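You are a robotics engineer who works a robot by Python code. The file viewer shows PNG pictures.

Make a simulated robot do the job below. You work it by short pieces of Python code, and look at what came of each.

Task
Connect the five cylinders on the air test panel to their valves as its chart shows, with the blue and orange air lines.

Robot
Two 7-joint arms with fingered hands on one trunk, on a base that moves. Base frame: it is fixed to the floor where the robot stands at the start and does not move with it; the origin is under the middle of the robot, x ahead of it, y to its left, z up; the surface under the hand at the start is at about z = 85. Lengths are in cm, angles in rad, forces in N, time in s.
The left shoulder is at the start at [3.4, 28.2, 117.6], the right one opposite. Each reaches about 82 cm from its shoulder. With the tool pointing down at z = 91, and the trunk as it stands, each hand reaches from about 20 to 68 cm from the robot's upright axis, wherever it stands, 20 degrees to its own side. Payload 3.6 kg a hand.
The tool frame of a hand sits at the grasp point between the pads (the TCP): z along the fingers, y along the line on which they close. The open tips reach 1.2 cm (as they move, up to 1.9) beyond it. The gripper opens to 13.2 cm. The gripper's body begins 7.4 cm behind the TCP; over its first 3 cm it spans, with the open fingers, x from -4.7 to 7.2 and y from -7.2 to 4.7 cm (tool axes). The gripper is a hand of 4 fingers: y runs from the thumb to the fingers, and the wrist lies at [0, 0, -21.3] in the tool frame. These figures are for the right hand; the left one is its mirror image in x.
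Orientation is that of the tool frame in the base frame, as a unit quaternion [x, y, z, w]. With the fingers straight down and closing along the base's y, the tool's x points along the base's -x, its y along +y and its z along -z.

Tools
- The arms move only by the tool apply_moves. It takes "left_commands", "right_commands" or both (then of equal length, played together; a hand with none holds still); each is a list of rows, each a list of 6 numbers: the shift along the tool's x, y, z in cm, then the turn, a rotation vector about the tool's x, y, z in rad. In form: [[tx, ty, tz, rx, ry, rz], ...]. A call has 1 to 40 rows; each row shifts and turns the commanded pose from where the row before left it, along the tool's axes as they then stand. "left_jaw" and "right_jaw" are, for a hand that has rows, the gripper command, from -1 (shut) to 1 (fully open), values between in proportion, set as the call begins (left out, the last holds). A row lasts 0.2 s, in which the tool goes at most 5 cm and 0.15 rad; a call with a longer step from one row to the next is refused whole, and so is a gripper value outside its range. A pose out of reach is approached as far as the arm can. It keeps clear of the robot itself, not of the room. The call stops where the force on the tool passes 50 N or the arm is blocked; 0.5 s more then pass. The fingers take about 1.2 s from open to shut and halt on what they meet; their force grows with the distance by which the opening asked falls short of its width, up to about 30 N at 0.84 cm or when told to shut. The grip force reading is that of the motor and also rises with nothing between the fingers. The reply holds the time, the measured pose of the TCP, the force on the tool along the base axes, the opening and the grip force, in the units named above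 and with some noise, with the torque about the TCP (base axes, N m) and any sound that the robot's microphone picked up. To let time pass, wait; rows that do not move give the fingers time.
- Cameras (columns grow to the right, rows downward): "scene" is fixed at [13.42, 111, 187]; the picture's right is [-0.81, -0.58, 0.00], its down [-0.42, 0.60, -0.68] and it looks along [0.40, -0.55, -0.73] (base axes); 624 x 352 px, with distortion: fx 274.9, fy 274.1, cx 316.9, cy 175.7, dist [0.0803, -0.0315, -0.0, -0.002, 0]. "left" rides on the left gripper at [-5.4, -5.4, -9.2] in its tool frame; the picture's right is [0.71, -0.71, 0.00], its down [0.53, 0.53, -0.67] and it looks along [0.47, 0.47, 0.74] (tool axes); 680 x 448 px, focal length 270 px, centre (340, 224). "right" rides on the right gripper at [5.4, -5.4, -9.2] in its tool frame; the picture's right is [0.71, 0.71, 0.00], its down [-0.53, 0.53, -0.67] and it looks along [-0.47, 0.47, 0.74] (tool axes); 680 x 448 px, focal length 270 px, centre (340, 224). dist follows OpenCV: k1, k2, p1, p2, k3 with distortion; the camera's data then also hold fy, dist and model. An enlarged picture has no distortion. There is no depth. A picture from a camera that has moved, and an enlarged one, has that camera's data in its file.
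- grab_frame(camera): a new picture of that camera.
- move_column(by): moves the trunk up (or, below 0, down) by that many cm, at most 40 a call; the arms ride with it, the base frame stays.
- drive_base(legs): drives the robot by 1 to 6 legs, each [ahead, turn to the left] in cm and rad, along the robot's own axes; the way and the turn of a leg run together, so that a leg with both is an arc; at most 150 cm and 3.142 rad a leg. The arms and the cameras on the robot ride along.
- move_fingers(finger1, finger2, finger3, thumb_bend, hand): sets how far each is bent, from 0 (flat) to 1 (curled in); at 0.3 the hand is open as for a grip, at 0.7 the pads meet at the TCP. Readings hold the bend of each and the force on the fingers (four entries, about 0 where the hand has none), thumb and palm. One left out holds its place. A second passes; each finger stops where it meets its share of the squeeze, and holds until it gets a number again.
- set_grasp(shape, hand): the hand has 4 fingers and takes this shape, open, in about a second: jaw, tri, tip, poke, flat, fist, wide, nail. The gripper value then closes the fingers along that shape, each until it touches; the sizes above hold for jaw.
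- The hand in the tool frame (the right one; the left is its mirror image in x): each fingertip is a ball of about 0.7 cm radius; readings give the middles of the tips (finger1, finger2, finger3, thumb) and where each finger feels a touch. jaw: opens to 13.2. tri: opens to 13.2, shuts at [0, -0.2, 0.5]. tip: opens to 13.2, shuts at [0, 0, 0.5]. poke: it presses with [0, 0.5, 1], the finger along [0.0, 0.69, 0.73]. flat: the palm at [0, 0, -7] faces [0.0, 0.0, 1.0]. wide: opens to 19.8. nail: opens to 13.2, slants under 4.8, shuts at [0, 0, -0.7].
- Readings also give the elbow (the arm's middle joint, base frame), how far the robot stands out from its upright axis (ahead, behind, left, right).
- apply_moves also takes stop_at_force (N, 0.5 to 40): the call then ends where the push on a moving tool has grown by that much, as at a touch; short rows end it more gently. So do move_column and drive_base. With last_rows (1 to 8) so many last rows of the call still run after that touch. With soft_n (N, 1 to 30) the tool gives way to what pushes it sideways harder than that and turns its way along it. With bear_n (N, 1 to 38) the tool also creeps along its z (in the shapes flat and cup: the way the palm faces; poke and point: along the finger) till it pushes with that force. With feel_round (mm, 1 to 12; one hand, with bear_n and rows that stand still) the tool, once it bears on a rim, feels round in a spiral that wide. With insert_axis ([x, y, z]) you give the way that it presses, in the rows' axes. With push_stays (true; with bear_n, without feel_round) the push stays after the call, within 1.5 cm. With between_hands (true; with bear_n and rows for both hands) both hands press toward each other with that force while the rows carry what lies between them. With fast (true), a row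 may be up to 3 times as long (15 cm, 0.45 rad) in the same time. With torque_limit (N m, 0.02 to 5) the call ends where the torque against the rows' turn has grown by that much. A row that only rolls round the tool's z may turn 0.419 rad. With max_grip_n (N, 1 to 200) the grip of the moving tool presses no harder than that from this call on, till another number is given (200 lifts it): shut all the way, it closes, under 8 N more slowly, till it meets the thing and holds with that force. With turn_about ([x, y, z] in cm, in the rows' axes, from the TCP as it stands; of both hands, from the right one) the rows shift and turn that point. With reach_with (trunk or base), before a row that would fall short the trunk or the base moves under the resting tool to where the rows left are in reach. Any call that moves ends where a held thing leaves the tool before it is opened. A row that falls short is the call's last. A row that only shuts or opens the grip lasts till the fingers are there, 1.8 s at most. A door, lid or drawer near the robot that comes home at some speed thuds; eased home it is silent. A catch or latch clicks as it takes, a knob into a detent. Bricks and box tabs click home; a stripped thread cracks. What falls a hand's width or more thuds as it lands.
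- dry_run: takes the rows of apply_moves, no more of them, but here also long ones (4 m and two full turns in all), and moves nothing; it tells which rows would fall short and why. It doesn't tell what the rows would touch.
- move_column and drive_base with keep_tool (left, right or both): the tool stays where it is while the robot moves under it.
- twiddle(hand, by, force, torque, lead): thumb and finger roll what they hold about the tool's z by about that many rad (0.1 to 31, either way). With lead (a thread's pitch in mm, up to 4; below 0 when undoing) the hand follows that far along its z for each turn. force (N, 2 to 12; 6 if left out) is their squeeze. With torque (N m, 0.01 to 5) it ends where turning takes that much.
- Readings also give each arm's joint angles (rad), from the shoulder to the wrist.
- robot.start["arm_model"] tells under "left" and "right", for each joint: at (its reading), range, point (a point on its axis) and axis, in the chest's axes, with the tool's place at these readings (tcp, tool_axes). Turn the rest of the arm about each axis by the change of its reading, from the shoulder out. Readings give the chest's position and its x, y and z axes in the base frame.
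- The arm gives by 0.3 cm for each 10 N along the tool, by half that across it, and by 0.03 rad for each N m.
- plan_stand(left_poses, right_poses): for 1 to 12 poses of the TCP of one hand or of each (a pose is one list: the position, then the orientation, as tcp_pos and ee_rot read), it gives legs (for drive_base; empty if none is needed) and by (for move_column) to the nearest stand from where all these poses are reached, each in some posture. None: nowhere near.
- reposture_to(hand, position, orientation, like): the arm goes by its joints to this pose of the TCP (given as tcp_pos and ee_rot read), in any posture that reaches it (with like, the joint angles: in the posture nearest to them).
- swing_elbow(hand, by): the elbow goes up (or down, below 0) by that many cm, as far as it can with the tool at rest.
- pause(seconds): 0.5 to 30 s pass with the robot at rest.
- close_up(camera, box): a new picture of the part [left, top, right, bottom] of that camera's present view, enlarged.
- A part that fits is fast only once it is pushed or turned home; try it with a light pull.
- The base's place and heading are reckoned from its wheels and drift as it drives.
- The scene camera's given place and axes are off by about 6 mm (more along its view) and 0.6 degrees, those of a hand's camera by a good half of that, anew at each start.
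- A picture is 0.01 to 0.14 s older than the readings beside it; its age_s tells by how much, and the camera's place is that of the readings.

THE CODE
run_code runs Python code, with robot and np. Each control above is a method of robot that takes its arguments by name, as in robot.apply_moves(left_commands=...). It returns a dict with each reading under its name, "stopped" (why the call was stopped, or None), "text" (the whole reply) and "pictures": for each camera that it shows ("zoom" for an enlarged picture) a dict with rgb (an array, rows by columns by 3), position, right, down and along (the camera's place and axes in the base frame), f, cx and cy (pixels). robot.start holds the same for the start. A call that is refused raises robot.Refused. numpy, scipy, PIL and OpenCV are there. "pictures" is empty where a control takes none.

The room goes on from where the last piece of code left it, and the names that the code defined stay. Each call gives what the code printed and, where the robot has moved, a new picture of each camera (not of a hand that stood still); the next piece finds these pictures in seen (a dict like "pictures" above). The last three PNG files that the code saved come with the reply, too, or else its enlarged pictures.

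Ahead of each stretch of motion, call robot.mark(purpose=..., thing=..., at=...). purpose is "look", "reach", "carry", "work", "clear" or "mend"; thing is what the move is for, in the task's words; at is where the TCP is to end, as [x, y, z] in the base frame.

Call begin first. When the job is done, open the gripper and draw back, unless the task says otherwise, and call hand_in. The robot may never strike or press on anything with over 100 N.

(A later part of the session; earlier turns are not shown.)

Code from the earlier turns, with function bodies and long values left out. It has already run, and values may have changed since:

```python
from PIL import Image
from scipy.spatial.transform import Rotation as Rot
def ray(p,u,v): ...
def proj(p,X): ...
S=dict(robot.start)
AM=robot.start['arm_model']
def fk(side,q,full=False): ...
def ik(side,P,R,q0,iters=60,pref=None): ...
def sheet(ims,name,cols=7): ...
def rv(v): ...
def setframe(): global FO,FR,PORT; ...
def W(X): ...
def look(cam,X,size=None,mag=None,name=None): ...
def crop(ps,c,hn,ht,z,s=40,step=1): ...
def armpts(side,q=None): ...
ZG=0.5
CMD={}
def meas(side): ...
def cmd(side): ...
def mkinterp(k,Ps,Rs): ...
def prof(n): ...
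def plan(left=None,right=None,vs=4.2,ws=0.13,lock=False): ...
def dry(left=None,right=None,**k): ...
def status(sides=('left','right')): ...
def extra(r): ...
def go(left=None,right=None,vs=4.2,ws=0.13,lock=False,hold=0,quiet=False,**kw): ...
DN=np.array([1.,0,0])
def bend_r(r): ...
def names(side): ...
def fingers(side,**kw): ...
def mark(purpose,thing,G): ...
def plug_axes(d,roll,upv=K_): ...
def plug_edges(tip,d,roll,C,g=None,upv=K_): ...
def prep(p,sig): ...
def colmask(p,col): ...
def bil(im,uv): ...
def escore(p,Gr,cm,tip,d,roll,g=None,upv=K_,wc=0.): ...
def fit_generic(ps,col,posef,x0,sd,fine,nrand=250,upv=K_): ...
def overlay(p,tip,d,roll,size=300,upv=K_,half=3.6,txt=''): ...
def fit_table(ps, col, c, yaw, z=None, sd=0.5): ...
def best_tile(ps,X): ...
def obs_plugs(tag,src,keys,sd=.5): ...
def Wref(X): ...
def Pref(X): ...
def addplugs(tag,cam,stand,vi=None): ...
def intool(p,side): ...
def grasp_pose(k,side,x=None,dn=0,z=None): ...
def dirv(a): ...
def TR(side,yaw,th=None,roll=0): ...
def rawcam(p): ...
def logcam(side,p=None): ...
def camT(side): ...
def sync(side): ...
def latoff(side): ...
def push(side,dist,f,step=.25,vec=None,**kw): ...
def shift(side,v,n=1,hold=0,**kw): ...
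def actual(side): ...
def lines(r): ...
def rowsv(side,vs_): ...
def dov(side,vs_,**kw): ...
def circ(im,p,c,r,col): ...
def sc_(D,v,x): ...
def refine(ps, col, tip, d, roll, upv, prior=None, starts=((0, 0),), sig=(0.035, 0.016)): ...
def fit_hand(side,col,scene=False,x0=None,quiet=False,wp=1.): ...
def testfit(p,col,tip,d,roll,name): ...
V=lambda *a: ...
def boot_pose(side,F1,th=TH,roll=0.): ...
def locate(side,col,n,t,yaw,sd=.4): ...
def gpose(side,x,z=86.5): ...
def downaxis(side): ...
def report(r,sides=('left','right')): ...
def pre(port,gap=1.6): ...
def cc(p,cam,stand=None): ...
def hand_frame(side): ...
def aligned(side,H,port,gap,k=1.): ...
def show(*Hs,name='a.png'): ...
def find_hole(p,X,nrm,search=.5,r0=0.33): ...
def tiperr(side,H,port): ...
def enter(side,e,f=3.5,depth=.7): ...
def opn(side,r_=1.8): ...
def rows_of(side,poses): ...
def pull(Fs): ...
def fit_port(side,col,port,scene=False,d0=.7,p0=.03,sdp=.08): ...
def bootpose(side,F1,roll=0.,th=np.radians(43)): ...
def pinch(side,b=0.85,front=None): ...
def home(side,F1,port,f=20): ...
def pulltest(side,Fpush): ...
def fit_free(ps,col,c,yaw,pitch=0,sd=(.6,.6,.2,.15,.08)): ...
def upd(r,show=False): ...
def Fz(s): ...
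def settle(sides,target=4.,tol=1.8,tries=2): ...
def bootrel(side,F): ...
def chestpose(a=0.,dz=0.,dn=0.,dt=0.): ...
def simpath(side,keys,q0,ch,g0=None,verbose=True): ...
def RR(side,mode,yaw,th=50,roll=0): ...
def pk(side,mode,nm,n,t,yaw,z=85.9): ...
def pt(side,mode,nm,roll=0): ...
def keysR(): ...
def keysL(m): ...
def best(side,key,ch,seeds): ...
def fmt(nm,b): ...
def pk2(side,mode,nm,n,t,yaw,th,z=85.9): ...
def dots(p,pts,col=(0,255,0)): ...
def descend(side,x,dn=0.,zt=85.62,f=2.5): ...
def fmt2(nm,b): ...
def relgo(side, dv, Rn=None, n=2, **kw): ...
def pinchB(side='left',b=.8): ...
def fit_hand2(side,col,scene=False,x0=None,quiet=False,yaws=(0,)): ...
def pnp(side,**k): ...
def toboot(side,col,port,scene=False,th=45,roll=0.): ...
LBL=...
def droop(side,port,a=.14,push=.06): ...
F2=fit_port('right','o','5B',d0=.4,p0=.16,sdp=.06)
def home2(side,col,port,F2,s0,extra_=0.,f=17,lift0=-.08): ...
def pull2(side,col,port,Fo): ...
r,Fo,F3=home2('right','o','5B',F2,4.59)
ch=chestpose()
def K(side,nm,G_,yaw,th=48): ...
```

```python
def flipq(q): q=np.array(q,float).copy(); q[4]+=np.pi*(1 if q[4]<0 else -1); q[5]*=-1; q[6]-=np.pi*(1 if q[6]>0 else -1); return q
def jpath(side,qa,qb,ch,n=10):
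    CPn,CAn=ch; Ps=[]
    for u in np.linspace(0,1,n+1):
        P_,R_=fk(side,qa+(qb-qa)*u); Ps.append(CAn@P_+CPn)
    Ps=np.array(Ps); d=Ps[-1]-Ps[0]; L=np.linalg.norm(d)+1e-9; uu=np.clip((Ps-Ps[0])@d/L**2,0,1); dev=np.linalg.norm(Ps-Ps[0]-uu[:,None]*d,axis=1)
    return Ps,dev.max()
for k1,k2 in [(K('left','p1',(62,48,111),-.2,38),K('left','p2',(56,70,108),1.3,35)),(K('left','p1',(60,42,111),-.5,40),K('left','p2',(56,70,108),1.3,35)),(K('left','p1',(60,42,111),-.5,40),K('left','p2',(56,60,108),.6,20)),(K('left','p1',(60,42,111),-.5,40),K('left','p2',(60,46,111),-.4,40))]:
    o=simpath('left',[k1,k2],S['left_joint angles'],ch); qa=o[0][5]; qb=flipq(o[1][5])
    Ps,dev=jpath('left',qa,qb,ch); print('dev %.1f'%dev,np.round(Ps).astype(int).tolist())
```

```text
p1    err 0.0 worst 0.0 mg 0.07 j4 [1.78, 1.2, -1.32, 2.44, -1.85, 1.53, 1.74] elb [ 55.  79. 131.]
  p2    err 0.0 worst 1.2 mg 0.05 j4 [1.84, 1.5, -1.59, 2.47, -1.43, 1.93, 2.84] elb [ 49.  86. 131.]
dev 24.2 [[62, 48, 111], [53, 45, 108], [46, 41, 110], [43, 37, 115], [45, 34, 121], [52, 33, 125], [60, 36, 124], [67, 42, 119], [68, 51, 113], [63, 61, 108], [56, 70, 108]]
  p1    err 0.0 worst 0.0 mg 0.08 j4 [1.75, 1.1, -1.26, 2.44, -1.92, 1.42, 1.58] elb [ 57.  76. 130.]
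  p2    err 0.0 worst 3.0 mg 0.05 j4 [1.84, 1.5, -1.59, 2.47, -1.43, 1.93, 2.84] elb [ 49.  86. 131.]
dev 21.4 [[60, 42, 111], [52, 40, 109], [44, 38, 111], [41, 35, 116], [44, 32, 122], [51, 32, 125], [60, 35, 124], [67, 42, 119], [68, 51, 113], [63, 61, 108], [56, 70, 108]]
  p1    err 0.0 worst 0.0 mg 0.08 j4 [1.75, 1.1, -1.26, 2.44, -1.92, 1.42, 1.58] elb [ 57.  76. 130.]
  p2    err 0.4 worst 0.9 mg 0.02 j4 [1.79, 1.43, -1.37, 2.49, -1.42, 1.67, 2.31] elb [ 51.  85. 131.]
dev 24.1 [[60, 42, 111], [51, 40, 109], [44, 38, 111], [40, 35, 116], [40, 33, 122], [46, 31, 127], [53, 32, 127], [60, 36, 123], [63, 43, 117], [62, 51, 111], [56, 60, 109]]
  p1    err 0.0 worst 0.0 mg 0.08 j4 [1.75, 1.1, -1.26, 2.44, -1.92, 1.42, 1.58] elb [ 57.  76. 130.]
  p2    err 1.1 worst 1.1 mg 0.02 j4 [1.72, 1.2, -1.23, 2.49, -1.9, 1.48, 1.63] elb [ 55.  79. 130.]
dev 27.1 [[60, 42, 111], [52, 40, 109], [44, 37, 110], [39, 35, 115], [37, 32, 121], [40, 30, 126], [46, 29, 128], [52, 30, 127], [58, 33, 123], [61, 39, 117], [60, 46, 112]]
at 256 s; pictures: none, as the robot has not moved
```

```python
P_,pts,axs=armpts('left'); print(np.round(pts,1),P_,S['left_joint angles'])
fa=pts[5]-pts[3]; print('forearm dir',fa/np.linalg.norm(fa),'axis5',axs[4])
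q0=np.array(S['left_joint angles']); CPn,CAn=ch
def ikmin(side,G_,R,q0):
    q=np.array(q0,float); lo,hi=np.array(AM[side]['range']).T; P0,R0=fk(side,q); P1=CAn.T@(G_-ZG*R[:,2]-CPn); R1=CAn.T@R; w=Rot.from_matrix(R1@R0.T).as_rotvec()
    for u in np.linspace(0,1,16)[1:]:
        for it in range(4):
            p,r_,pt_,ax=fk(side,q,True); e=np.r_[(P0+(P1-P0)*u-p)/20,Rot.from_matrix(rv(w*u)@R0@r_.T).as_rotvec()]
            J=np.r_[(np.cross(ax,p-pt_)/20).T,ax.T]; q=np.clip(q+J.T@np.linalg.solve(J@J.T+1e-3*np.eye(6),e),lo+.02,hi-.02)
    return q,np.linalg.norm(e)
for G_,yw,th_ in [((60,42,108),-.8,30),((58,42,108),-1.,25),((58,45,108),-1.2,20),((56,42,110),-1.2,35),((58,40,110),-1.3,45),((58,46,106),0,5)]:
    q,e=ikmin('left',V(*G_),RR('left','A',yw,th_),q0); print(G_,yw,th_,np.round(q,2).tolist(),'%.3f'%e)
```

```text
[[ 25.4  60.1 117.5]
 [ 28.6  65.2 120.5]
 [ 35.7  65.8 126.6]
 [ 53.5  64.7 139.5]
 [ 56.7  56.9 134.8]
 [ 58.1  42.  122.1]
 [ 61.5  41.9 117.8]] [ 71.31  41.65 105.44] [2.241, 0.768, -2.149, 1.991, -1.829, 0.972, 1.981]
forearm dir [ 0.16 -0.78 -0.6 ] axis5 [-0.07  0.76  0.65]
(60, 42, 108) -0.8 30 [2.38, 1.09, -2.13, 2.33, -1.64, 0.67, 1.18] 0.000
(58, 42, 108) -1.0 25 [2.35, 1.12, -2.07, 2.3, -1.4, 0.69, 0.79] 0.000
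(58, 45, 108) -1.2 20 [2.3, 1.22, -2.04, 2.26, -1.19, 0.8, 0.34] 0.000
(56, 42, 110) -1.2 35 [2.47, 1.23, -2.21, 2.42, -1.45, 0.46, 0.62] 0.000
(58, 40, 110) -1.3 45 [2.58, 1.1, -2.52, 2.37, -2.01, 0.03, 1.03] 0.000
(58, 46, 106) 0 5 [2.26, 1.01, -1.99, 2.13, -1.12, 1.07, 1.56] 0.000
at 256 s; pictures: none, as the robot has not moved
```

```python
for s_ in [((61,42,110),-.6,35),((60,41,110),-.95,40)]:
    qa,e=ikmin('left',V(*s_[0]),RR('left','A',s_[1],s_[2]),q0)
    for e_ in [((58,62,110),.3,25),((56,70,108),1.0,30),((58,52,110),-.4,25),((55,72,105),1.4,40)]:
        qb,e=ikmin('left',V(*e_[0]),RR('left','A',e_[1],e_[2]),q0); qb=flipq(qb)
        if e>.01:
            qb,ep,er=ik('left',CAn.T@(V(*e_[0])-ZG*RR('left','A',e_[1],e_[2])[:,2]-CPn),CAn.T@RR('left','A',e_[1],e_[2]),qb,pref=qb); e=ep
        Ps,dev=jpath('left',qa,qb,ch,8); print(s_,e_,'e %.2f dev %.1f'%(e,dev),np.round(qa,1).tolist(),np.round(qb,1).tolist(),np.round(Ps).astype(int).tolist())
```

```text
((61, 42, 110), -0.6, 35) ((58, 62, 110), 0.3, 25) e 1.28 dev 14.2 [2.4, 1.1, -2.1, 2.4, -1.8, 0.8, 1.5] [2.7, 1.5, -2.4, 2.5, 1.6, -1.3, -1.3] [[61, 42, 110], [55, 40, 110], [51, 37, 113], [52, 35, 118], [57, 35, 122], [63, 40, 123], [67, 47, 120], [65, 55, 115], [59, 62, 111]]
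((61, 42, 110), -0.6, 35) ((56, 70, 108), 1.0, 30) e 1.53 dev 12.4 [2.4, 1.1, -2.1, 2.4, -1.8, 0.8, 1.5] [2.7, 1.5, -2.5, 2.5, 1.6, -1.5, -0.7] [[61, 42, 110], [55, 40, 110], [52, 37, 113], [54, 35, 118], [60, 37, 121], [67, 44, 121], [69, 53, 117], [66, 62, 112], [57, 70, 109]]
((61, 42, 110), -0.6, 35) ((58, 52, 110), -0.4, 25) e 0.00 dev 14.9 [2.4, 1.1, -2.1, 2.4, -1.8, 0.8, 1.5] [2.5, 1.4, -2.2, 2.5, 1.6, -1.0, -1.8] [[61, 42, 110], [54, 41, 109], [50, 38, 112], [49, 35, 116], [52, 34, 119], [57, 35, 120], [61, 40, 118], [62, 46, 115], [58, 52, 110]]
((61, 42, 110), -0.6, 35) ((55, 72, 105), 1.4, 40) e 0.00 dev 10.8 [2.4, 1.1, -2.1, 2.4, -1.8, 0.8, 1.5] [2.5, 1.2, -2.5, 2.5, 1.7, -1.5, -0.2] [[61, 42, 110], [54, 40, 108], [51, 37, 110], [54, 35, 113], [60, 36, 115], [66, 43, 113], [68, 52, 109], [64, 63, 106], [55, 72, 105]]
((60, 41, 110), -0.95, 40) ((58, 62, 110), 0.3, 25) e 1.28 dev 14.3 [2.4, 1.2, -2.2, 2.4, -1.9, 0.5, 1.2] [2.7, 1.5, -2.4, 2.5, 1.6, -1.3, -1.3] [[60, 41, 110], [55, 39, 112], [53, 37, 116], [55, 36, 120], [60, 37, 124], [65, 42, 124], [68, 49, 120], [66, 56, 115], [59, 62, 111]]
((60, 41, 110), -0.95, 40) ((56, 70, 108), 1.0, 30) e 1.53 dev 14.5 [2.4, 1.2, -2.2, 2.4, -1.9, 0.5, 1.2] [2.7, 1.5, -2.5, 2.5, 1.6, -1.5, -0.7] [[60, 41, 110], [55, 39, 111], [54, 37, 115], [57, 37, 120], [63, 39, 123], [68, 46, 122], [70, 55, 117], [66, 64, 112], [57, 70, 109]]
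((60, 41, 110), -0.95, 40) ((58, 52, 110), -0.4, 25) e 0.00 dev 12.5 [2.4, 1.2, -2.2, 2.4, -1.9, 0.5, 1.2] [2.5, 1.4, -2.2, 2.5, 1.6, -1.0, -1.8] [[60, 41, 110], [55, 39, 111], [52, 37, 114], [53, 35, 118], [56, 35, 120], [60, 37, 121], [63, 41, 118], [62, 47, 114], [58, 52, 110]]
((60, 41, 110), -0.95, 40) ((55, 72, 105), 1.4, 40) e 0.00 dev 11.2 [2.4, 1.2, -2.2, 2.4, -1.9, 0.5, 1.2] [2.5, 1.2, -2.5, 2.5, 1.7, -1.5, -0.2] [[60, 41, 110], [55, 39, 110], [53, 37, 112], [57, 36, 115], [63, 38, 116], [68, 45, 114], [69, 55, 109], [64, 64, 106], [55, 72, 105]]
at 256 s; pictures: none, as the robot has not moved
```

```python
mark('clear','orange air line in valve 5 port B',cmd('right')[0])
r=opn('right',1.7)
mark('clear','SPINDLE IN (draw the left hand back)',V(59,43,113))
sync('left')
r=go(left=[(cmd('left')[0]+V(-3,0,2.5),None),(V(59,43,113),TR('left',-.45,np.radians(35)))],vs=3.5)
ch=chestpose(); CPn,CAn=ch; qa=np.array(S['left_joint angles'])
def hand_pts(side): s=1 if side=='right' else -1; return np.array([[0,0,1.2],[0,-4.5,1],[0,-7.5,-3.5],[7*s,-7,-9],[5.5,0,-3.5],[-5.5,0,-3.5],[0,5,-7]])
for e_ in [((51,74,110),1.2,35),((52,76,108),1.4,40),((50,78,106),1.4,40)]:
    Re=RR('left','A',e_[1],e_[2]); qb,ep,er=ik('left',CAn.T@(V(*e_[0])-ZG*Re[:,2]-CPn),CAn.T@Re,[2.5,1.2,-2.5,2.4,1.7,-1.5,-0.2],pref=[2.2,1.2,-2.1,2.2,1.7,-1.5,-0.2])
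    Ps,dev=jpath('left',qa,qb,ch,8); allp=[]
    for u in np.linspace(0,1,21):
        P_,R_=fk('left',qa+(qb-qa)*u); allp.append((CAn@(P_[:,None]+R_@hand_pts('left').T)).T+CPn)
    allp=np.concatenate(allp); print(e_,'ep %.2f dev %.1f'%(ep,dev),np.round(qb,2).tolist(),'max n %.1f min z %.1f min t %.1f'%(allp[:,0].max(),allp[:,2].min(),allp[:,1].min()),np.round(Ps).astype(int).tolist())
```

```text
>> left joints allow a turn about the tool's z of: [4.538, -1.396]
left G [ 59.04  43.03 113.03] err [0.04 0.03 0.03] rot [-0.0, -0.008, -0.006] F [-0.48  0.17 -0.7 ] q [2.505, 1.091, -2.021, 2.393, -1.637, 0.923, 1.616] ff [0.0, 0.0, 0.1, 0.0, 0.0, 0.0] bend [0.63, 1.0, 0.63, 0.5]
((51, 74, 110), 1.2, 35) ep 4.07 dev 17.0 [2.8, 1.66, -2.55, 2.49, 1.7, -1.77, -0.48] max n 72.2 min z 111.2 min t 34.0 [[59, 43, 114], [52, 41, 113], [49, 37, 117], [53, 35, 124], [60, 38, 128], [68, 47, 128], [70, 58, 122], [65, 68, 116], [55, 74, 112]]
((52, 76, 108), 1.4, 40) ep 2.41 dev 14.1 [2.61, 1.56, -2.55, 2.49, 1.65, -1.75, -0.29] max n 72.5 min z 108.3 min t 34.0 [[59, 43, 114], [52, 41, 112], [49, 37, 115], [53, 35, 121], [61, 38, 124], [68, 46, 122], [70, 57, 117], [65, 68, 111], [54, 76, 109]]
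((50, 78, 106), 1.4, 40) ep 4.48 dev 16.4 [2.56, 1.73, -2.55, 2.49, 1.53, -1.85, -0.28] max n 73.9 min z 106.8 min t 34.7 [[59, 43, 114], [52, 41, 112], [50, 37, 116], [55, 36, 122], [63, 40, 125], [70, 49, 123], [72, 61, 117], [65, 72, 111], [54, 79, 108]]
at 259 s; pictures: scene, right, left
```

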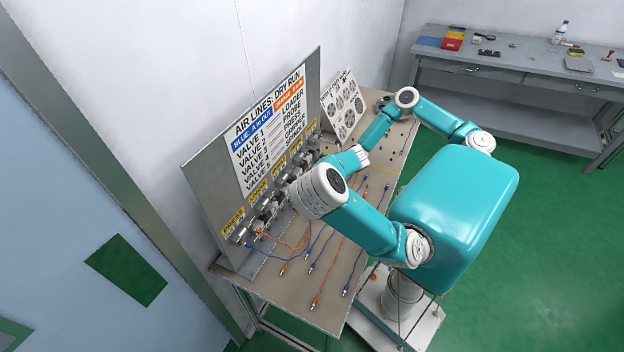

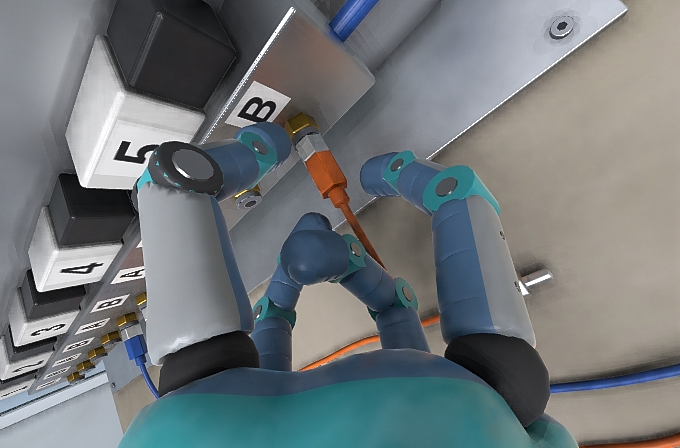

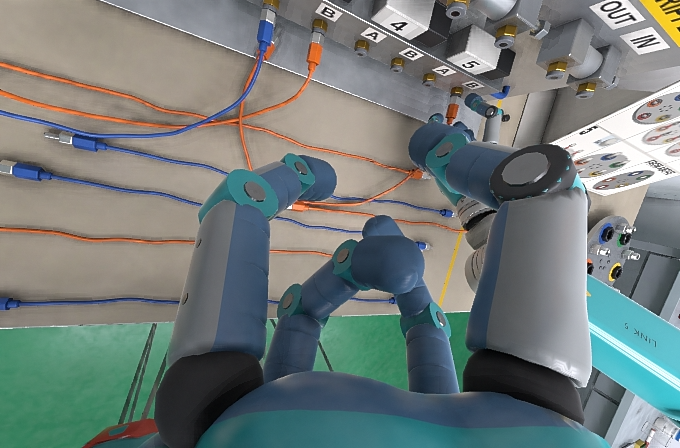

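```python
cands={}
for e_ in [((56,74,107),1.4,45),((55,76,106),1.5,45),((56,76,108),1.3,38),((60,74,110),.9,35)]:
    Re=RR('left','A',e_[1],e_[2]); qb,ep,er=ik('left',CAn.T@(V(*e_[0])-ZG*Re[:,2]-CPn),CAn.T@Re,[2.5,1.2,-2.5,2.4,1.7,-1.5,-0.2],pref=[2.2,1.2,-2.1,2.2,1.7,-1.5,-0.2])
    Ps,dev=jpath('left',qa,qb,ch,8); allp=[]
    for u in np.linspace(0,1,21):
        P_,R_=fk('left',qa+(qb-qa)*u); allp.append((CAn@(P_[:,None]+R_@hand_pts('left').T)).T+CPn)
    allp=np.concatenate(allp); print(e_,'ep %.2f dev %.1f'%(ep,dev),np.round(qb,2).tolist(),'max n %.1f min z %.1f min t %.1f'%(allp[:,0].max(),allp[:,2].min(),allp[:,1].min()),np.round(Ps).astype(int).tolist()); cands[e_]=qb
```

```text
((56, 74, 107), 1.4, 45) ep 0.00 dev 12.0 [2.42, 1.31, -2.46, 2.45, 1.65, -1.66, -0.24] max n 71.9 min z 106.0 min t 32.8 [[59, 43, 114], [52, 41, 111], [49, 37, 113], [52, 34, 117], [59, 35, 119], [67, 42, 117], [69, 53, 112], [65, 65, 108], [56, 74, 107]]
((55, 76, 106), 1.5, 45) ep 0.00 dev 12.8 [2.39, 1.38, -2.49, 2.45, 1.63, -1.69, -0.19] max n 72.5 min z 105.0 min t 33.3 [[59, 43, 114], [52, 41, 111], [49, 37, 113], [53, 34, 117], [60, 36, 119], [68, 44, 116], [70, 55, 111], [65, 67, 107], [55, 76, 106]]
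((56, 76, 108), 1.3, 38) ep 0.00 dev 14.3 [2.53, 1.6, -2.47, 2.49, 1.56, -1.74, -0.48] max n 73.2 min z 107.4 min t 34.0 [[59, 43, 114], [52, 41, 112], [49, 37, 115], [53, 35, 121], [61, 38, 124], [68, 46, 123], [71, 57, 117], [66, 68, 111], [56, 76, 108]]
((60, 74, 110), 0.9, 35) ep 0.00 dev 16.3 [2.6, 1.7, -2.42, 2.48, 1.44, -1.66, -0.93] max n 73.9 min z 109.4 min t 33.9 [[59, 43, 114], [52, 41, 113], [50, 37, 117], [53, 35, 123], [60, 38, 127], [68, 45, 127], [71, 56, 122], [68, 66, 116], [60, 74, 110]]
at 259 s; pictures: none, as the robot has not moved
```

```python
Ge=V(56.5,74,108.5); Re=RR('left','A',1.4,45)
qb,ep,er=ik('left',CAn.T@(Ge-ZG*Re[:,2]-CPn),CAn.T@Re,cands[((56,74,107),1.4,45)],pref=cands[((56,74,107),1.4,45)]); print(np.round(qb,2),ep)
mark('reach','blue air line for valve 5 (left plug; turn the wrist over on the way)',Ge)
try:
    r=upd(robot.reposture_to(hand='left',position=[float(a) for a in W(Ge-ZG*Re[:,2])],orientation=[float(a) for a in Rot.from_matrix(FR@Re).as_quat()],like=[float(a) for a in qb]))
    sync('left'); print(lines(r)); status(['left'])
except robot.Refused as e: print('refused',e)
```

```text
[ 2.46  1.33 -2.46  2.42  1.67 -1.69 -0.29] 4.936386670660743e-14

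left G [ 56.52  74.01 108.54] err [ 0.08 -0.09 -0.06] rot [0.002, 0.002, 0.002] F [-0.11 -0.08 -0.4 ] q [2.445, 1.36, -2.416, 2.429, 1.672, -1.726, -0.295] ff [0.0, 0.0, 0.0, 0.0, 0.0, 0.0] bend [0.63, 1.0, 0.63, 0.5]
at 264 s; pictures: scene, left
```

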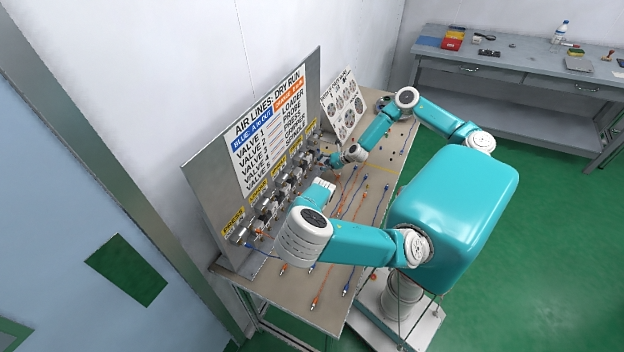

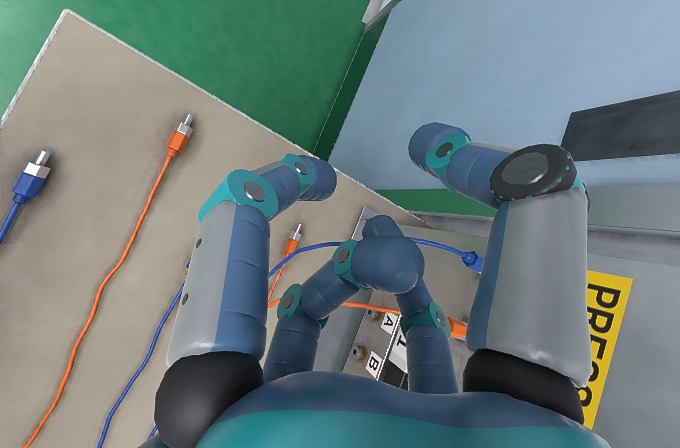

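```python
sync('right'); g=cmd('right')[0]; Gh=V(60.8,45.6,88.6)
wr=[(g+V(-2,0,2.8),None),(V(64,26,98),None),(V(60.5,41,94),TR('right',.2)),(Gh,TR('right',.3))]
out,tr=plan(right=wr); rr=robot.dry_run(right_commands=out['right']); print(len(out['right']),rr['text'][:300])
if 'every row is in reach' in rr['text']:
    mark('mend','orange air line for valve 5 (draw its fallen plug out by the hose)',V(60.8,45.6,86.3))
    r=go(right=wr)
    pnp('right'); p=look('right',V(62,46,86.3),12); ps=look('scene',V(62,46,86),mag=6)
    sheet([crop([p],(62,46),7,6,86.2,s=40,step=1),crop([ps],(62,46),7,6,86.2,s=40,step=1)],'a.png',2)
```

```text
10 every row is in reach
right fingertips at the last pose, as now bent (base frame): [[53.7, 52.9, 88.6], [51.0, 53.7, 92.8], [52.1, 56.3, 88.6], [55.3, 55.8, 91.6]]
  >> right joints allow a turn about the tool's z of: [2.793, 0.0]
right G [60.84 45.6  88.65] err [0.04 0.   0.05] rot [-0.005, -0.007, -0.001] F [ 0.08 -0.11  0.4 ] q [1.716, -0.005, -1.817, 1.625, 0.576, -1.07, -1.237] ff [0.0, 0.0, 0.0, 0.0, 0.1, 0.1] bend [0.63, 1.0, 0.63, 0.5]
right pnp [('2A', 0.87)] off [-0.03  0.02  0.  ] cost 0.1
at 267 s; pictures: scene, right, a.png
```

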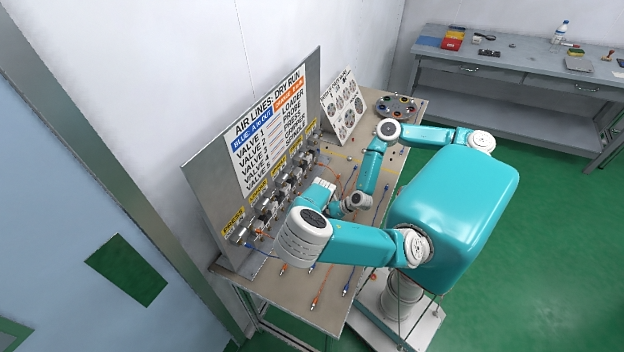

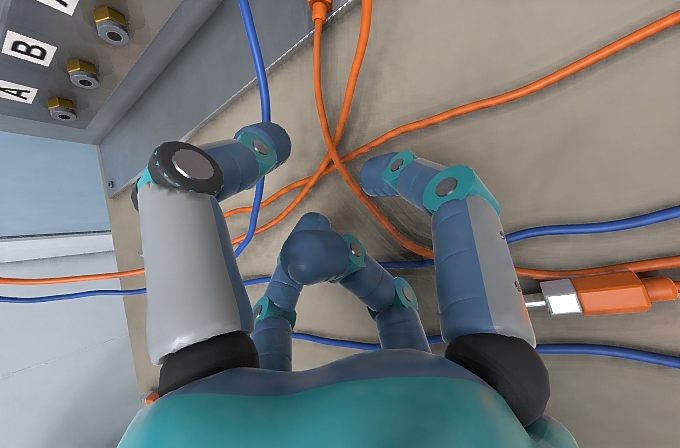

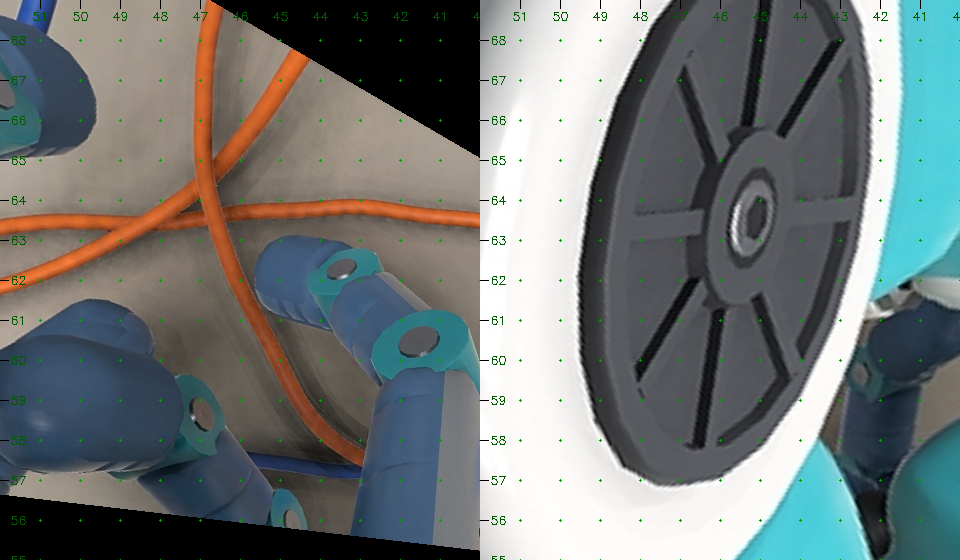

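```python
r=go(right=[(V(61,45.55,86.1),TR('right',.42))],vs=1.2)
P=pinch('right',.76)
p=look('right',V(61,45.55,86.1),7); Image.fromarray(p['rgb']).save('a.png'); print(P['r']['right_bend'])
```

```text
>> right joints allow a turn about the tool's z of: [2.967, -0.175]
right G [60.93 45.42 86.16] err [-0.07 -0.13  0.06] rot [-0.005, -0.004, -0.001] F [ 0.24  0.27 -0.6 ] q [1.67, 0.014, -1.876, 1.606, 0.482, -0.942, -1.271] ff [0.1, 0.0, 0.0, 0.0, 0.1, 0.0] bend [0.63, 1.0, 0.63, 0.5]
right pinch tips [[0.6, 0.03, 0.32], [-0.84, 0.03, 0.3]] ff [0.1, 0.0, 0.1, 0.0, 0.0, 0.1] touch [] F [ 0.16  0.38 -0.4 ] 
[0.71, 1.0, 0.7, 0.5]
at 269 s; pictures: scene, right, a.png
```

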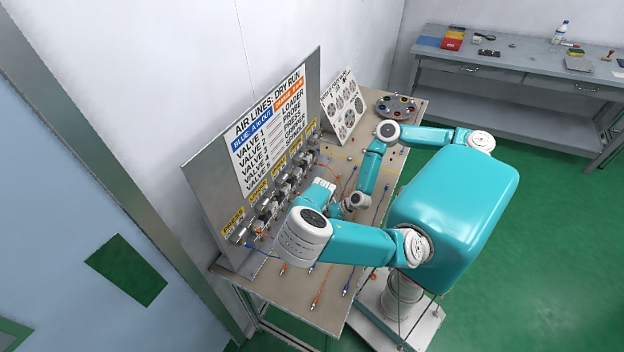

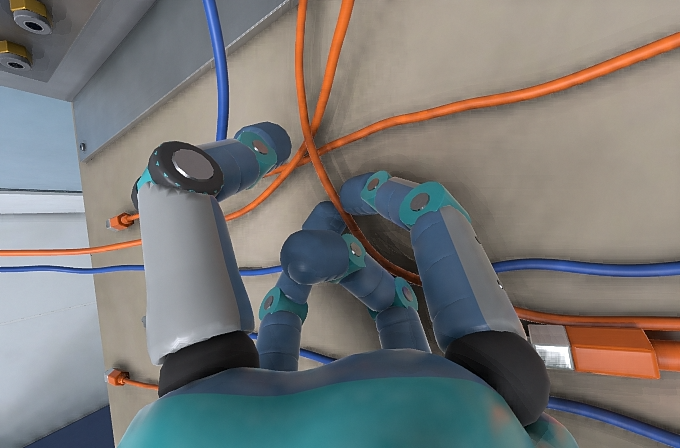

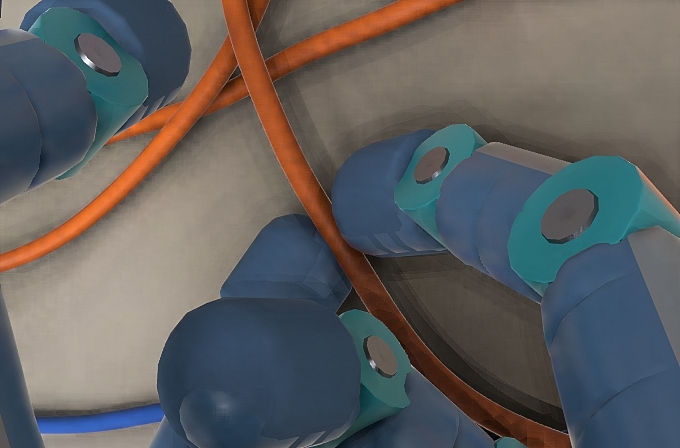

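```python
g=cmd('right')[0]
r=go(right=[(g+V(-2,-.4,.7),None),(g+V(-5.5,-1.2,2.0),None)],vs=1.6)
p=look('right',V(66,45.5,86.1),16); Image.fromarray(p['rgb']).save('a.png')
```

```text
>> right joints allow a turn about the tool's z of: [3.142, -0.175]
right G [55.38 44.28 88.08] err [-0.12 -0.07 -0.02] rot [-0.004, -0.004, -0.004] F [-0.32  0.55  0.3 ] q [1.698, 0.065, -1.852, 1.859, 0.45, -1.122, -1.183] ff [0.0, 0.0, 0.1, 0.0, 0.0, 0.0] bend [0.71, 1.0, 0.7, 0.5]
at 271 s; pictures: scene, right, a.png
```

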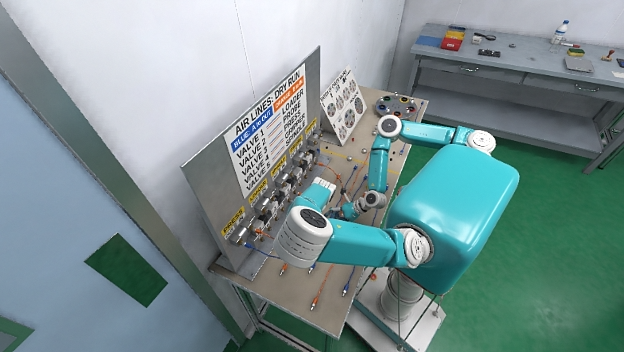

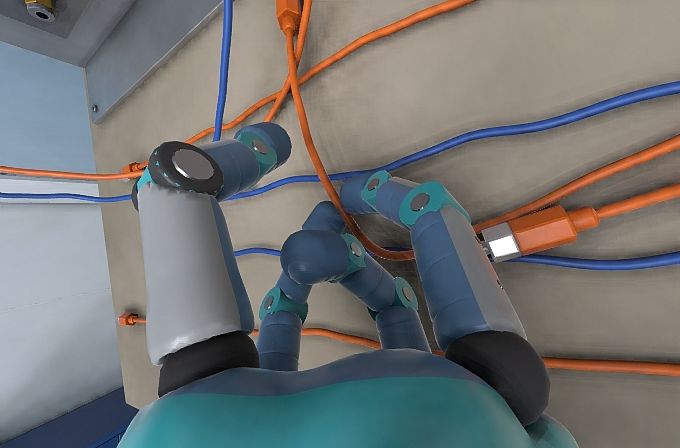

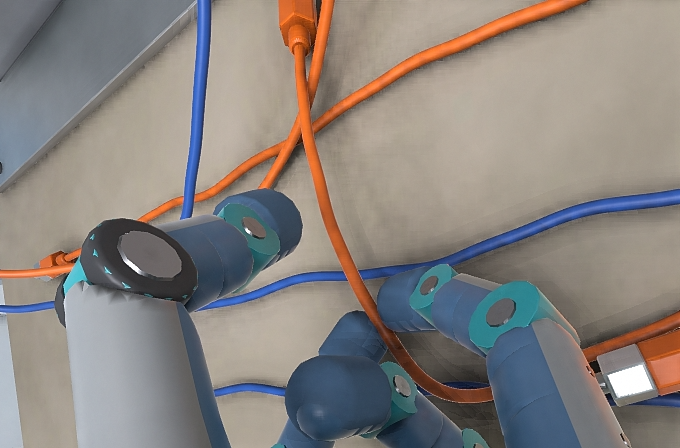

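```python
r=go(right=[(V(53,43.6,91.5),None),(V(48.5,40.8,93),TR('right',.55))],vs=1.8)
p=look('right',V(58,43,86.1),22); Image.fromarray(p['rgb']).save('a.png')
ps=look('scene',V(52,28,86),mag=4); Image.fromarray(ps['rgb']).save('b.png')
```

```text
>> right hand out of reach, approached as far as the arm can: row 5 (row 5: the arm would meet the robot's body; short by 1.5 cm and 0.035 rad) | right joints allow a turn about the tool's z of: [3.316, -0.349]
right G [51.5  42.8  92.32] err [ 3.    2.   -0.68] rot [-0.002, -0.003, -0.11] F [-0.45  0.37 -0.4 ] q [1.773, 0.145, -1.792, 2.082, 0.49, -1.229, -1.152] ff [0.0, 0.0, 0.0, 0.1, 0.0, 0.0] bend [0.71, 1.0, 0.7, 0.5]
at 272 s; pictures: scene, right, a.png, b.png
```

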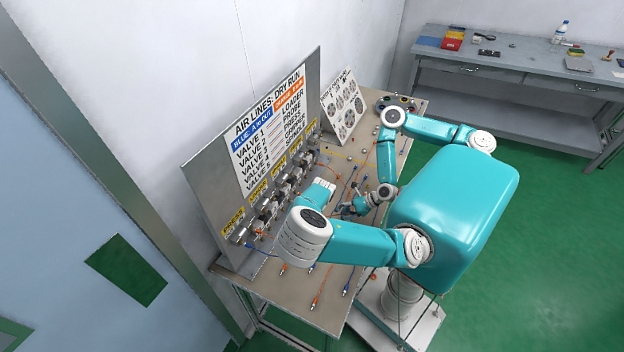

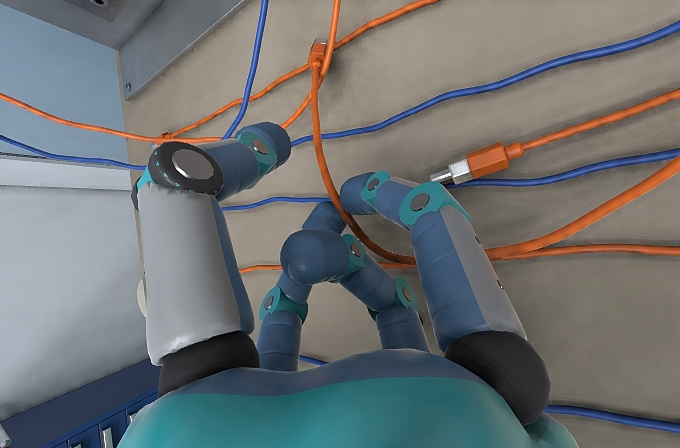

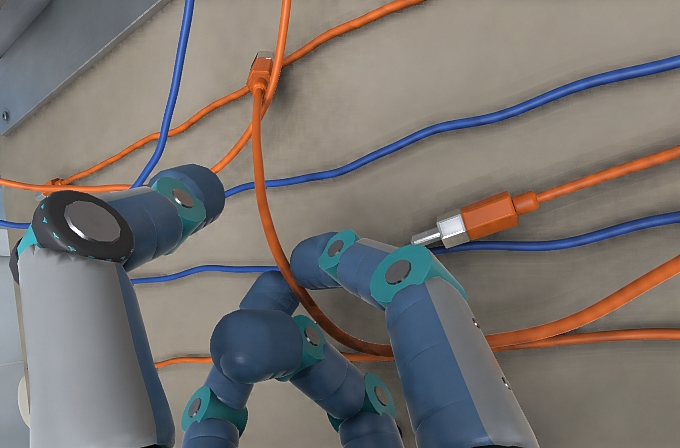

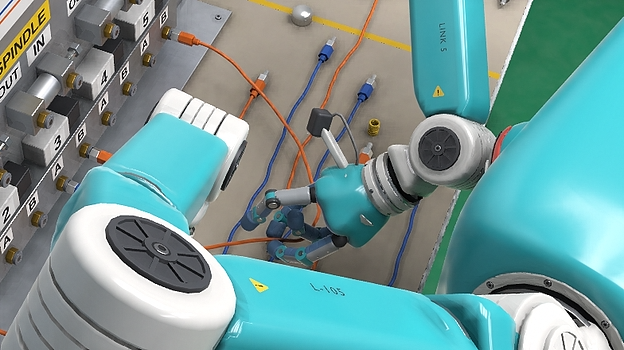

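```python
rr=robot.dry_run(right_commands=[[0,0,0,0,0,0]]); print(rr['text'][:600])
ft=np.array(S['right_fingertips']); P_=np.array(S['right_tcp_pos']); R_=Rot.from_quat(S['right_ee_rot']).as_matrix(); print(np.round(P_+ft@R_.T,1).tolist())
```

```text
every row is in reach
right fingertips at the last pose, as now bent (base frame): [[44.5, 49.9, 92.4], [42.4, 49.4, 96.5], [43.7, 51.2, 92.3], [46.4, 52.1, 95.2]]
[[44.5, 49.8, 92.4], [42.4, 49.3, 96.5], [43.7, 51.1, 92.4], [46.4, 51.9, 95.3]]
at 272 s; pictures: scene
```

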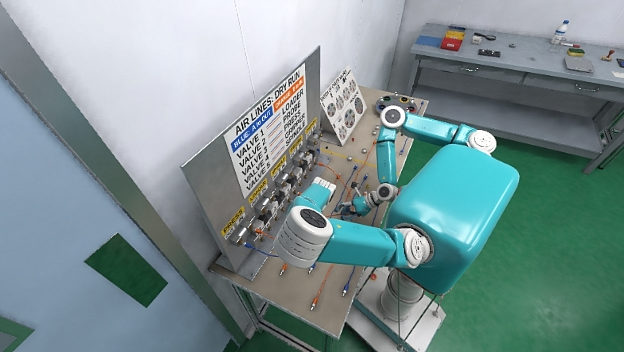

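```python
def sgo(left=None,right=None,vs=4.2,ws=.13,lock=False,**kw):
    out,tr=plan(left,right,vs,ws,lock); n=len(next(iter(out.values())))
    rr=robot.dry_run(**{s+'_commands':v[:40] for s,v in out.items()})
    if 'every row is in reach' not in rr['text']: print('NOT MOVED',n,rr['text'][:700]); return None
    r=go(left,right,vs,ws,lock,**kw)
    if 'out of reach' in r['text']:
        for s in out: sync(s)
    return r
sync('right')
r=sgo(right=[(V(51,38.5,92.3),TR('right',.75)),(V(49.9,36,89.5),TR('right',.92))],vs=1.8,ws=.09)
p=look('right',V(58,42,86.1),18); Image.fromarray(p['rgb']).save('a.png')
ps=look('scene',V(52,28,86),mag=4); Image.fromarray(ps['rgb']).save('b.png')
```

```text
>> right joints allow a turn about the tool's z of: [5.585, -1.571]
right G [49.63 36.13 89.65] err [-0.27  0.13  0.15] rot [-0.002, -0.004, -0.003] F [0.33 0.86 0.2 ] q [1.689, 0.508, -2.002, 2.21, 0.072, -0.688, -1.381] ff [0.0, 0.0, 0.0, 0.0, 0.0, 0.0] bend [0.71, 1.0, 0.7, 0.5]
at 274 s; pictures: scene, right, a.png, b.png
```

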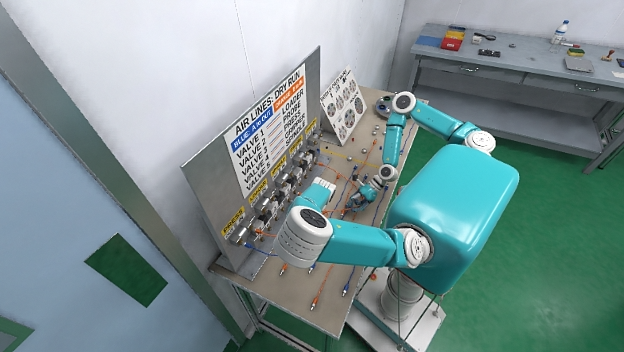

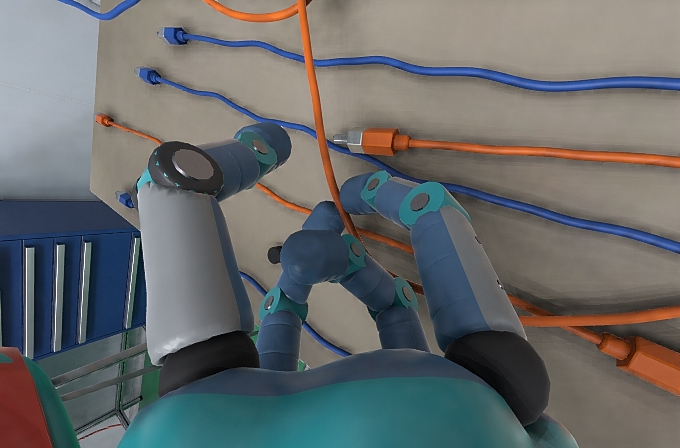

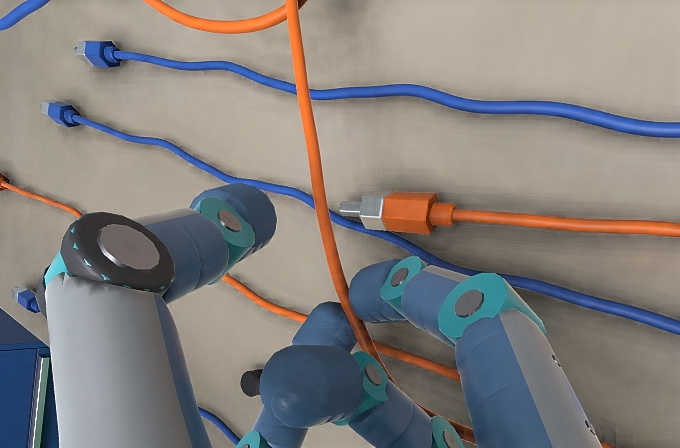

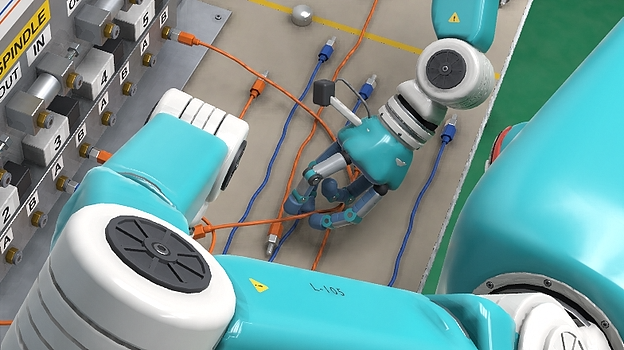

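```python
r=sgo(right=[(V(51,37,96),TR('right',.85,np.radians(54)))],vs=1.8,ws=.09)
p=look('right',V(60,44,87),18); Image.fromarray(p['rgb']).save('a.png')
ps=look('scene',V(56,40,88),mag=6); Image.fromarray(ps['rgb']).save('b.png')
```

```text
>> right joints allow a turn about the tool's z of: [5.061, -1.745]
right G [50.86 37.11 96.05] err [-0.14  0.11  0.05] rot [-0.001, 0.001, -0.004] F [ 0.41  0.04 -0.6 ] q [1.765, 0.567, -1.901, 2.3, 0.117, -0.777, -1.328] ff [0.0, 0.1, 0.1, 0.1, 0.0, 0.1] bend [0.71, 1.0, 0.7, 0.5]
at 275 s; pictures: scene, right, a.png, b.png
```

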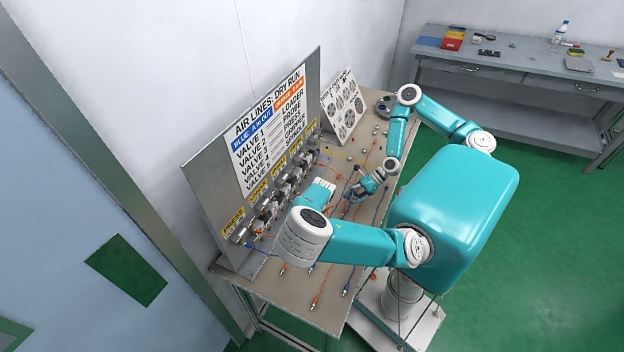

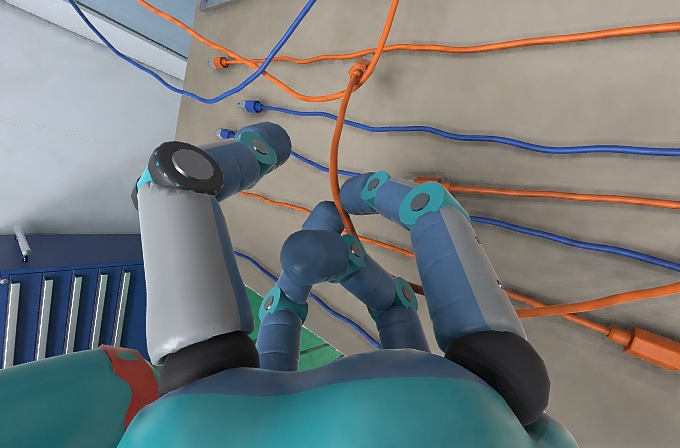

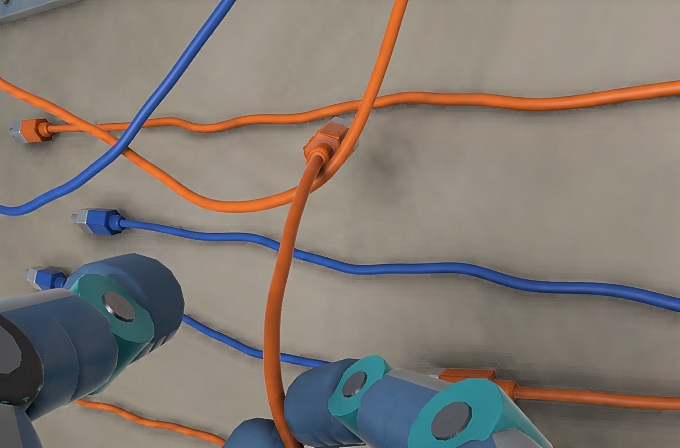

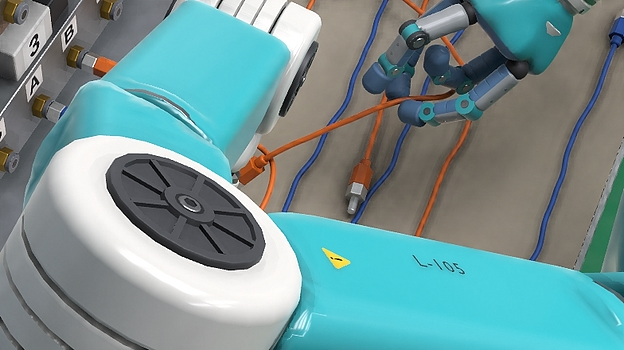

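```python
def tri2(obs):
    A=np.zeros((3,3));b=np.zeros(3)
    for p_,u,v in obs:
        o,d=ray(p_,u,v); d=d/np.linalg.norm(d); M=np.eye(3)-np.outer(d,d); A+=M; b+=M@o
    return np.linalg.solve(A,b)
print('boot end',tri2([(p,315,160),(ps,268,157)]))
def plane(p_,u,v,z):
    o,d=ray(p_,u,v); return o+d*(z-o[2])/d[2]
print('shadow',plane(p,385,170,85.),'leg pts',[np.round(plane(p,u,v,z),1).tolist() for u,v,z in[(240,205,86),(240,205,88),(345,150,89)]])
```

```text
boot end [58.85 42.08 91.33]
shadow [61.56 43.41 85.  ] leg pts [[59.5, 50.2, 86.0], [58.8, 48.2, 88.0], [60.5, 42.7, 89.0]]
at 275 s; pictures: none, as the robot has not moved
```

```python
r=sgo(right=[(V(54.8,37.5,97.5),TR('right',.8,np.radians(64)))],vs=1.8,ws=.09)
p=look('right',V(63,43,89),18); Image.fromarray(p['rgb']).save('a.png')
ps=look('scene',V(58,40,90),mag=6); Image.fromarray(ps['rgb']).save('b.png')
```

```text
>> right joints allow a turn about the tool's z of: [4.538, -1.92]
right G [54.6  37.54 97.47] err [-0.2   0.04 -0.03] rot [-0.006, -0.002, 0.001] F [ 0.01  0.71 -0.4 ] q [1.632, 0.59, -1.836, 2.22, -0.08, -0.799, -1.3] ff [0.0, 0.0, 0.0, 0.0, 0.0, 0.1] bend [0.71, 1.0, 0.7, 0.5]
at 277 s; pictures: scene, right, a.png, b.png
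```

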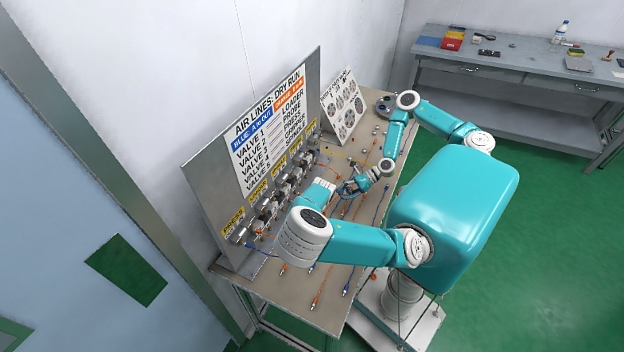

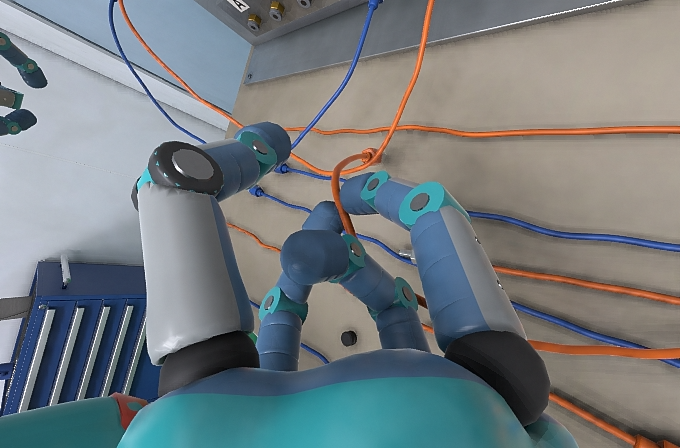

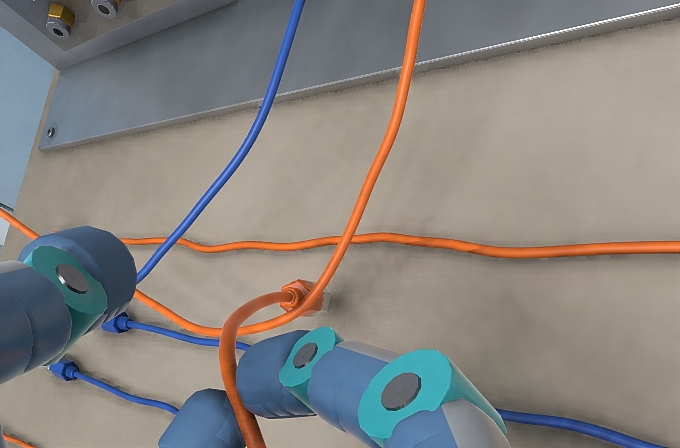

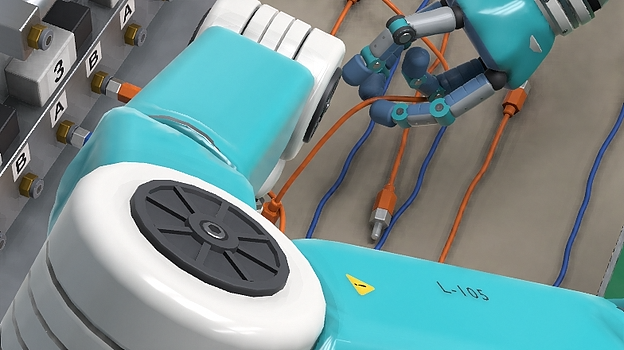

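```python
Xb=tri2([(p,284,296),(ps,277,200)]); print('boot end',Xb,'cam',p['position'],'shadow',plane(p,335,300,85.))
p2=look('right',Xb,mag=6); Image.fromarray(p2['rgb']).save('a.png')
ps2=look('scene',Xb,mag=6); uv=proj(ps2,Xb).astype(int)
Image.fromarray(ps2['rgb'][uv[1]-60:uv[1]+80,uv[0]-70:uv[0]+70]).resize((700,700),Image.LANCZOS).save('b.png')
print([np.round(plane(p,u,v,z),1).tolist() for u,v,z in[(240,330,85.3),(240,330,88),(135,290,85.5),(135,290,88),(350,235,89),(390,140,90.5)]])
```

```text
boot end [59.33 43.42 90.5 ] cam [ 54.14  29.29 106.93] shadow [61.17 45.   85.  ]
[[59.0, 50.2, 85.3], [58.4, 47.6, 88.0], [60.5, 60.2, 85.5], [59.8, 56.6, 88.0], [62.5, 42.4, 89.0], [65.3, 40.8, 90.5]]
at 277 s; pictures: a.png, b.png
```

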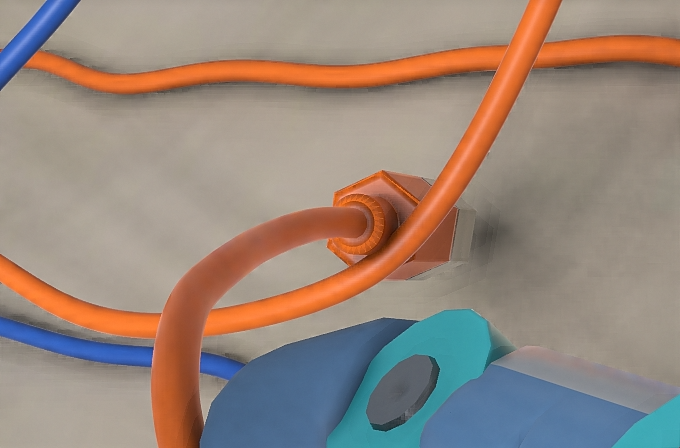

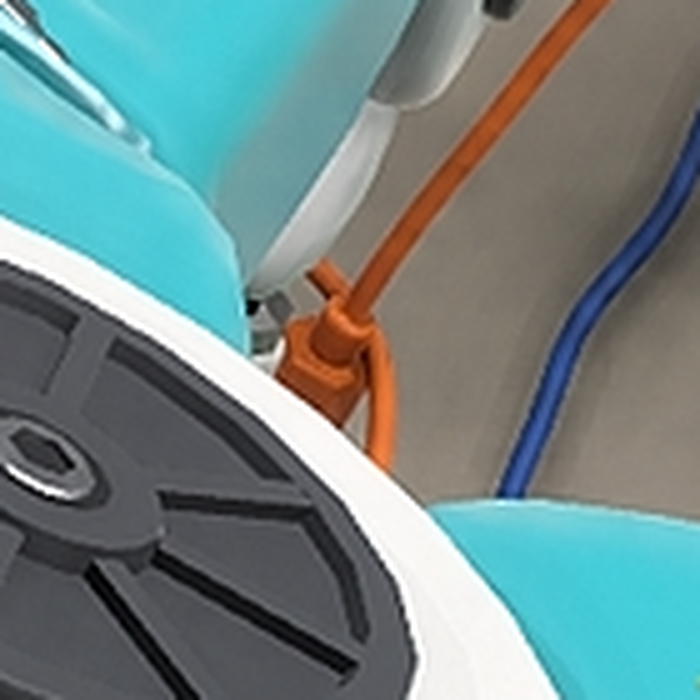

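```python
r=sgo(right=[(V(53.8,36.6,93.5),TR('right',.82,np.radians(56))),(V(52.4,35.2,88.2),TR('right',.85,np.radians(50)))],vs=1.6,ws=.09)
p=look('right',V(59,42,86),16); Image.fromarray(p['rgb']).save('a.png')
ps=look('scene',V(56,38,87),mag=6); Image.fromarray(ps['rgb']).save('b.png')
```

```text
>> right joints allow a turn about the tool's z of: [5.236, -1.571]
right G [52.33 35.24 88.31] err [-0.07  0.04  0.11] rot [0.0, -0.0, -0.001] F [ 0.36  0.35 -0.4 ] q [1.621, 0.515, -1.993, 2.138, 0.021, -0.695, -1.361] ff [0.0, 0.0, 0.0, 0.0, 0.0, 0.0] bend [0.71, 1.0, 0.7, 0.5]
at 279 s; pictures: scene, right, a.png, b.png
```

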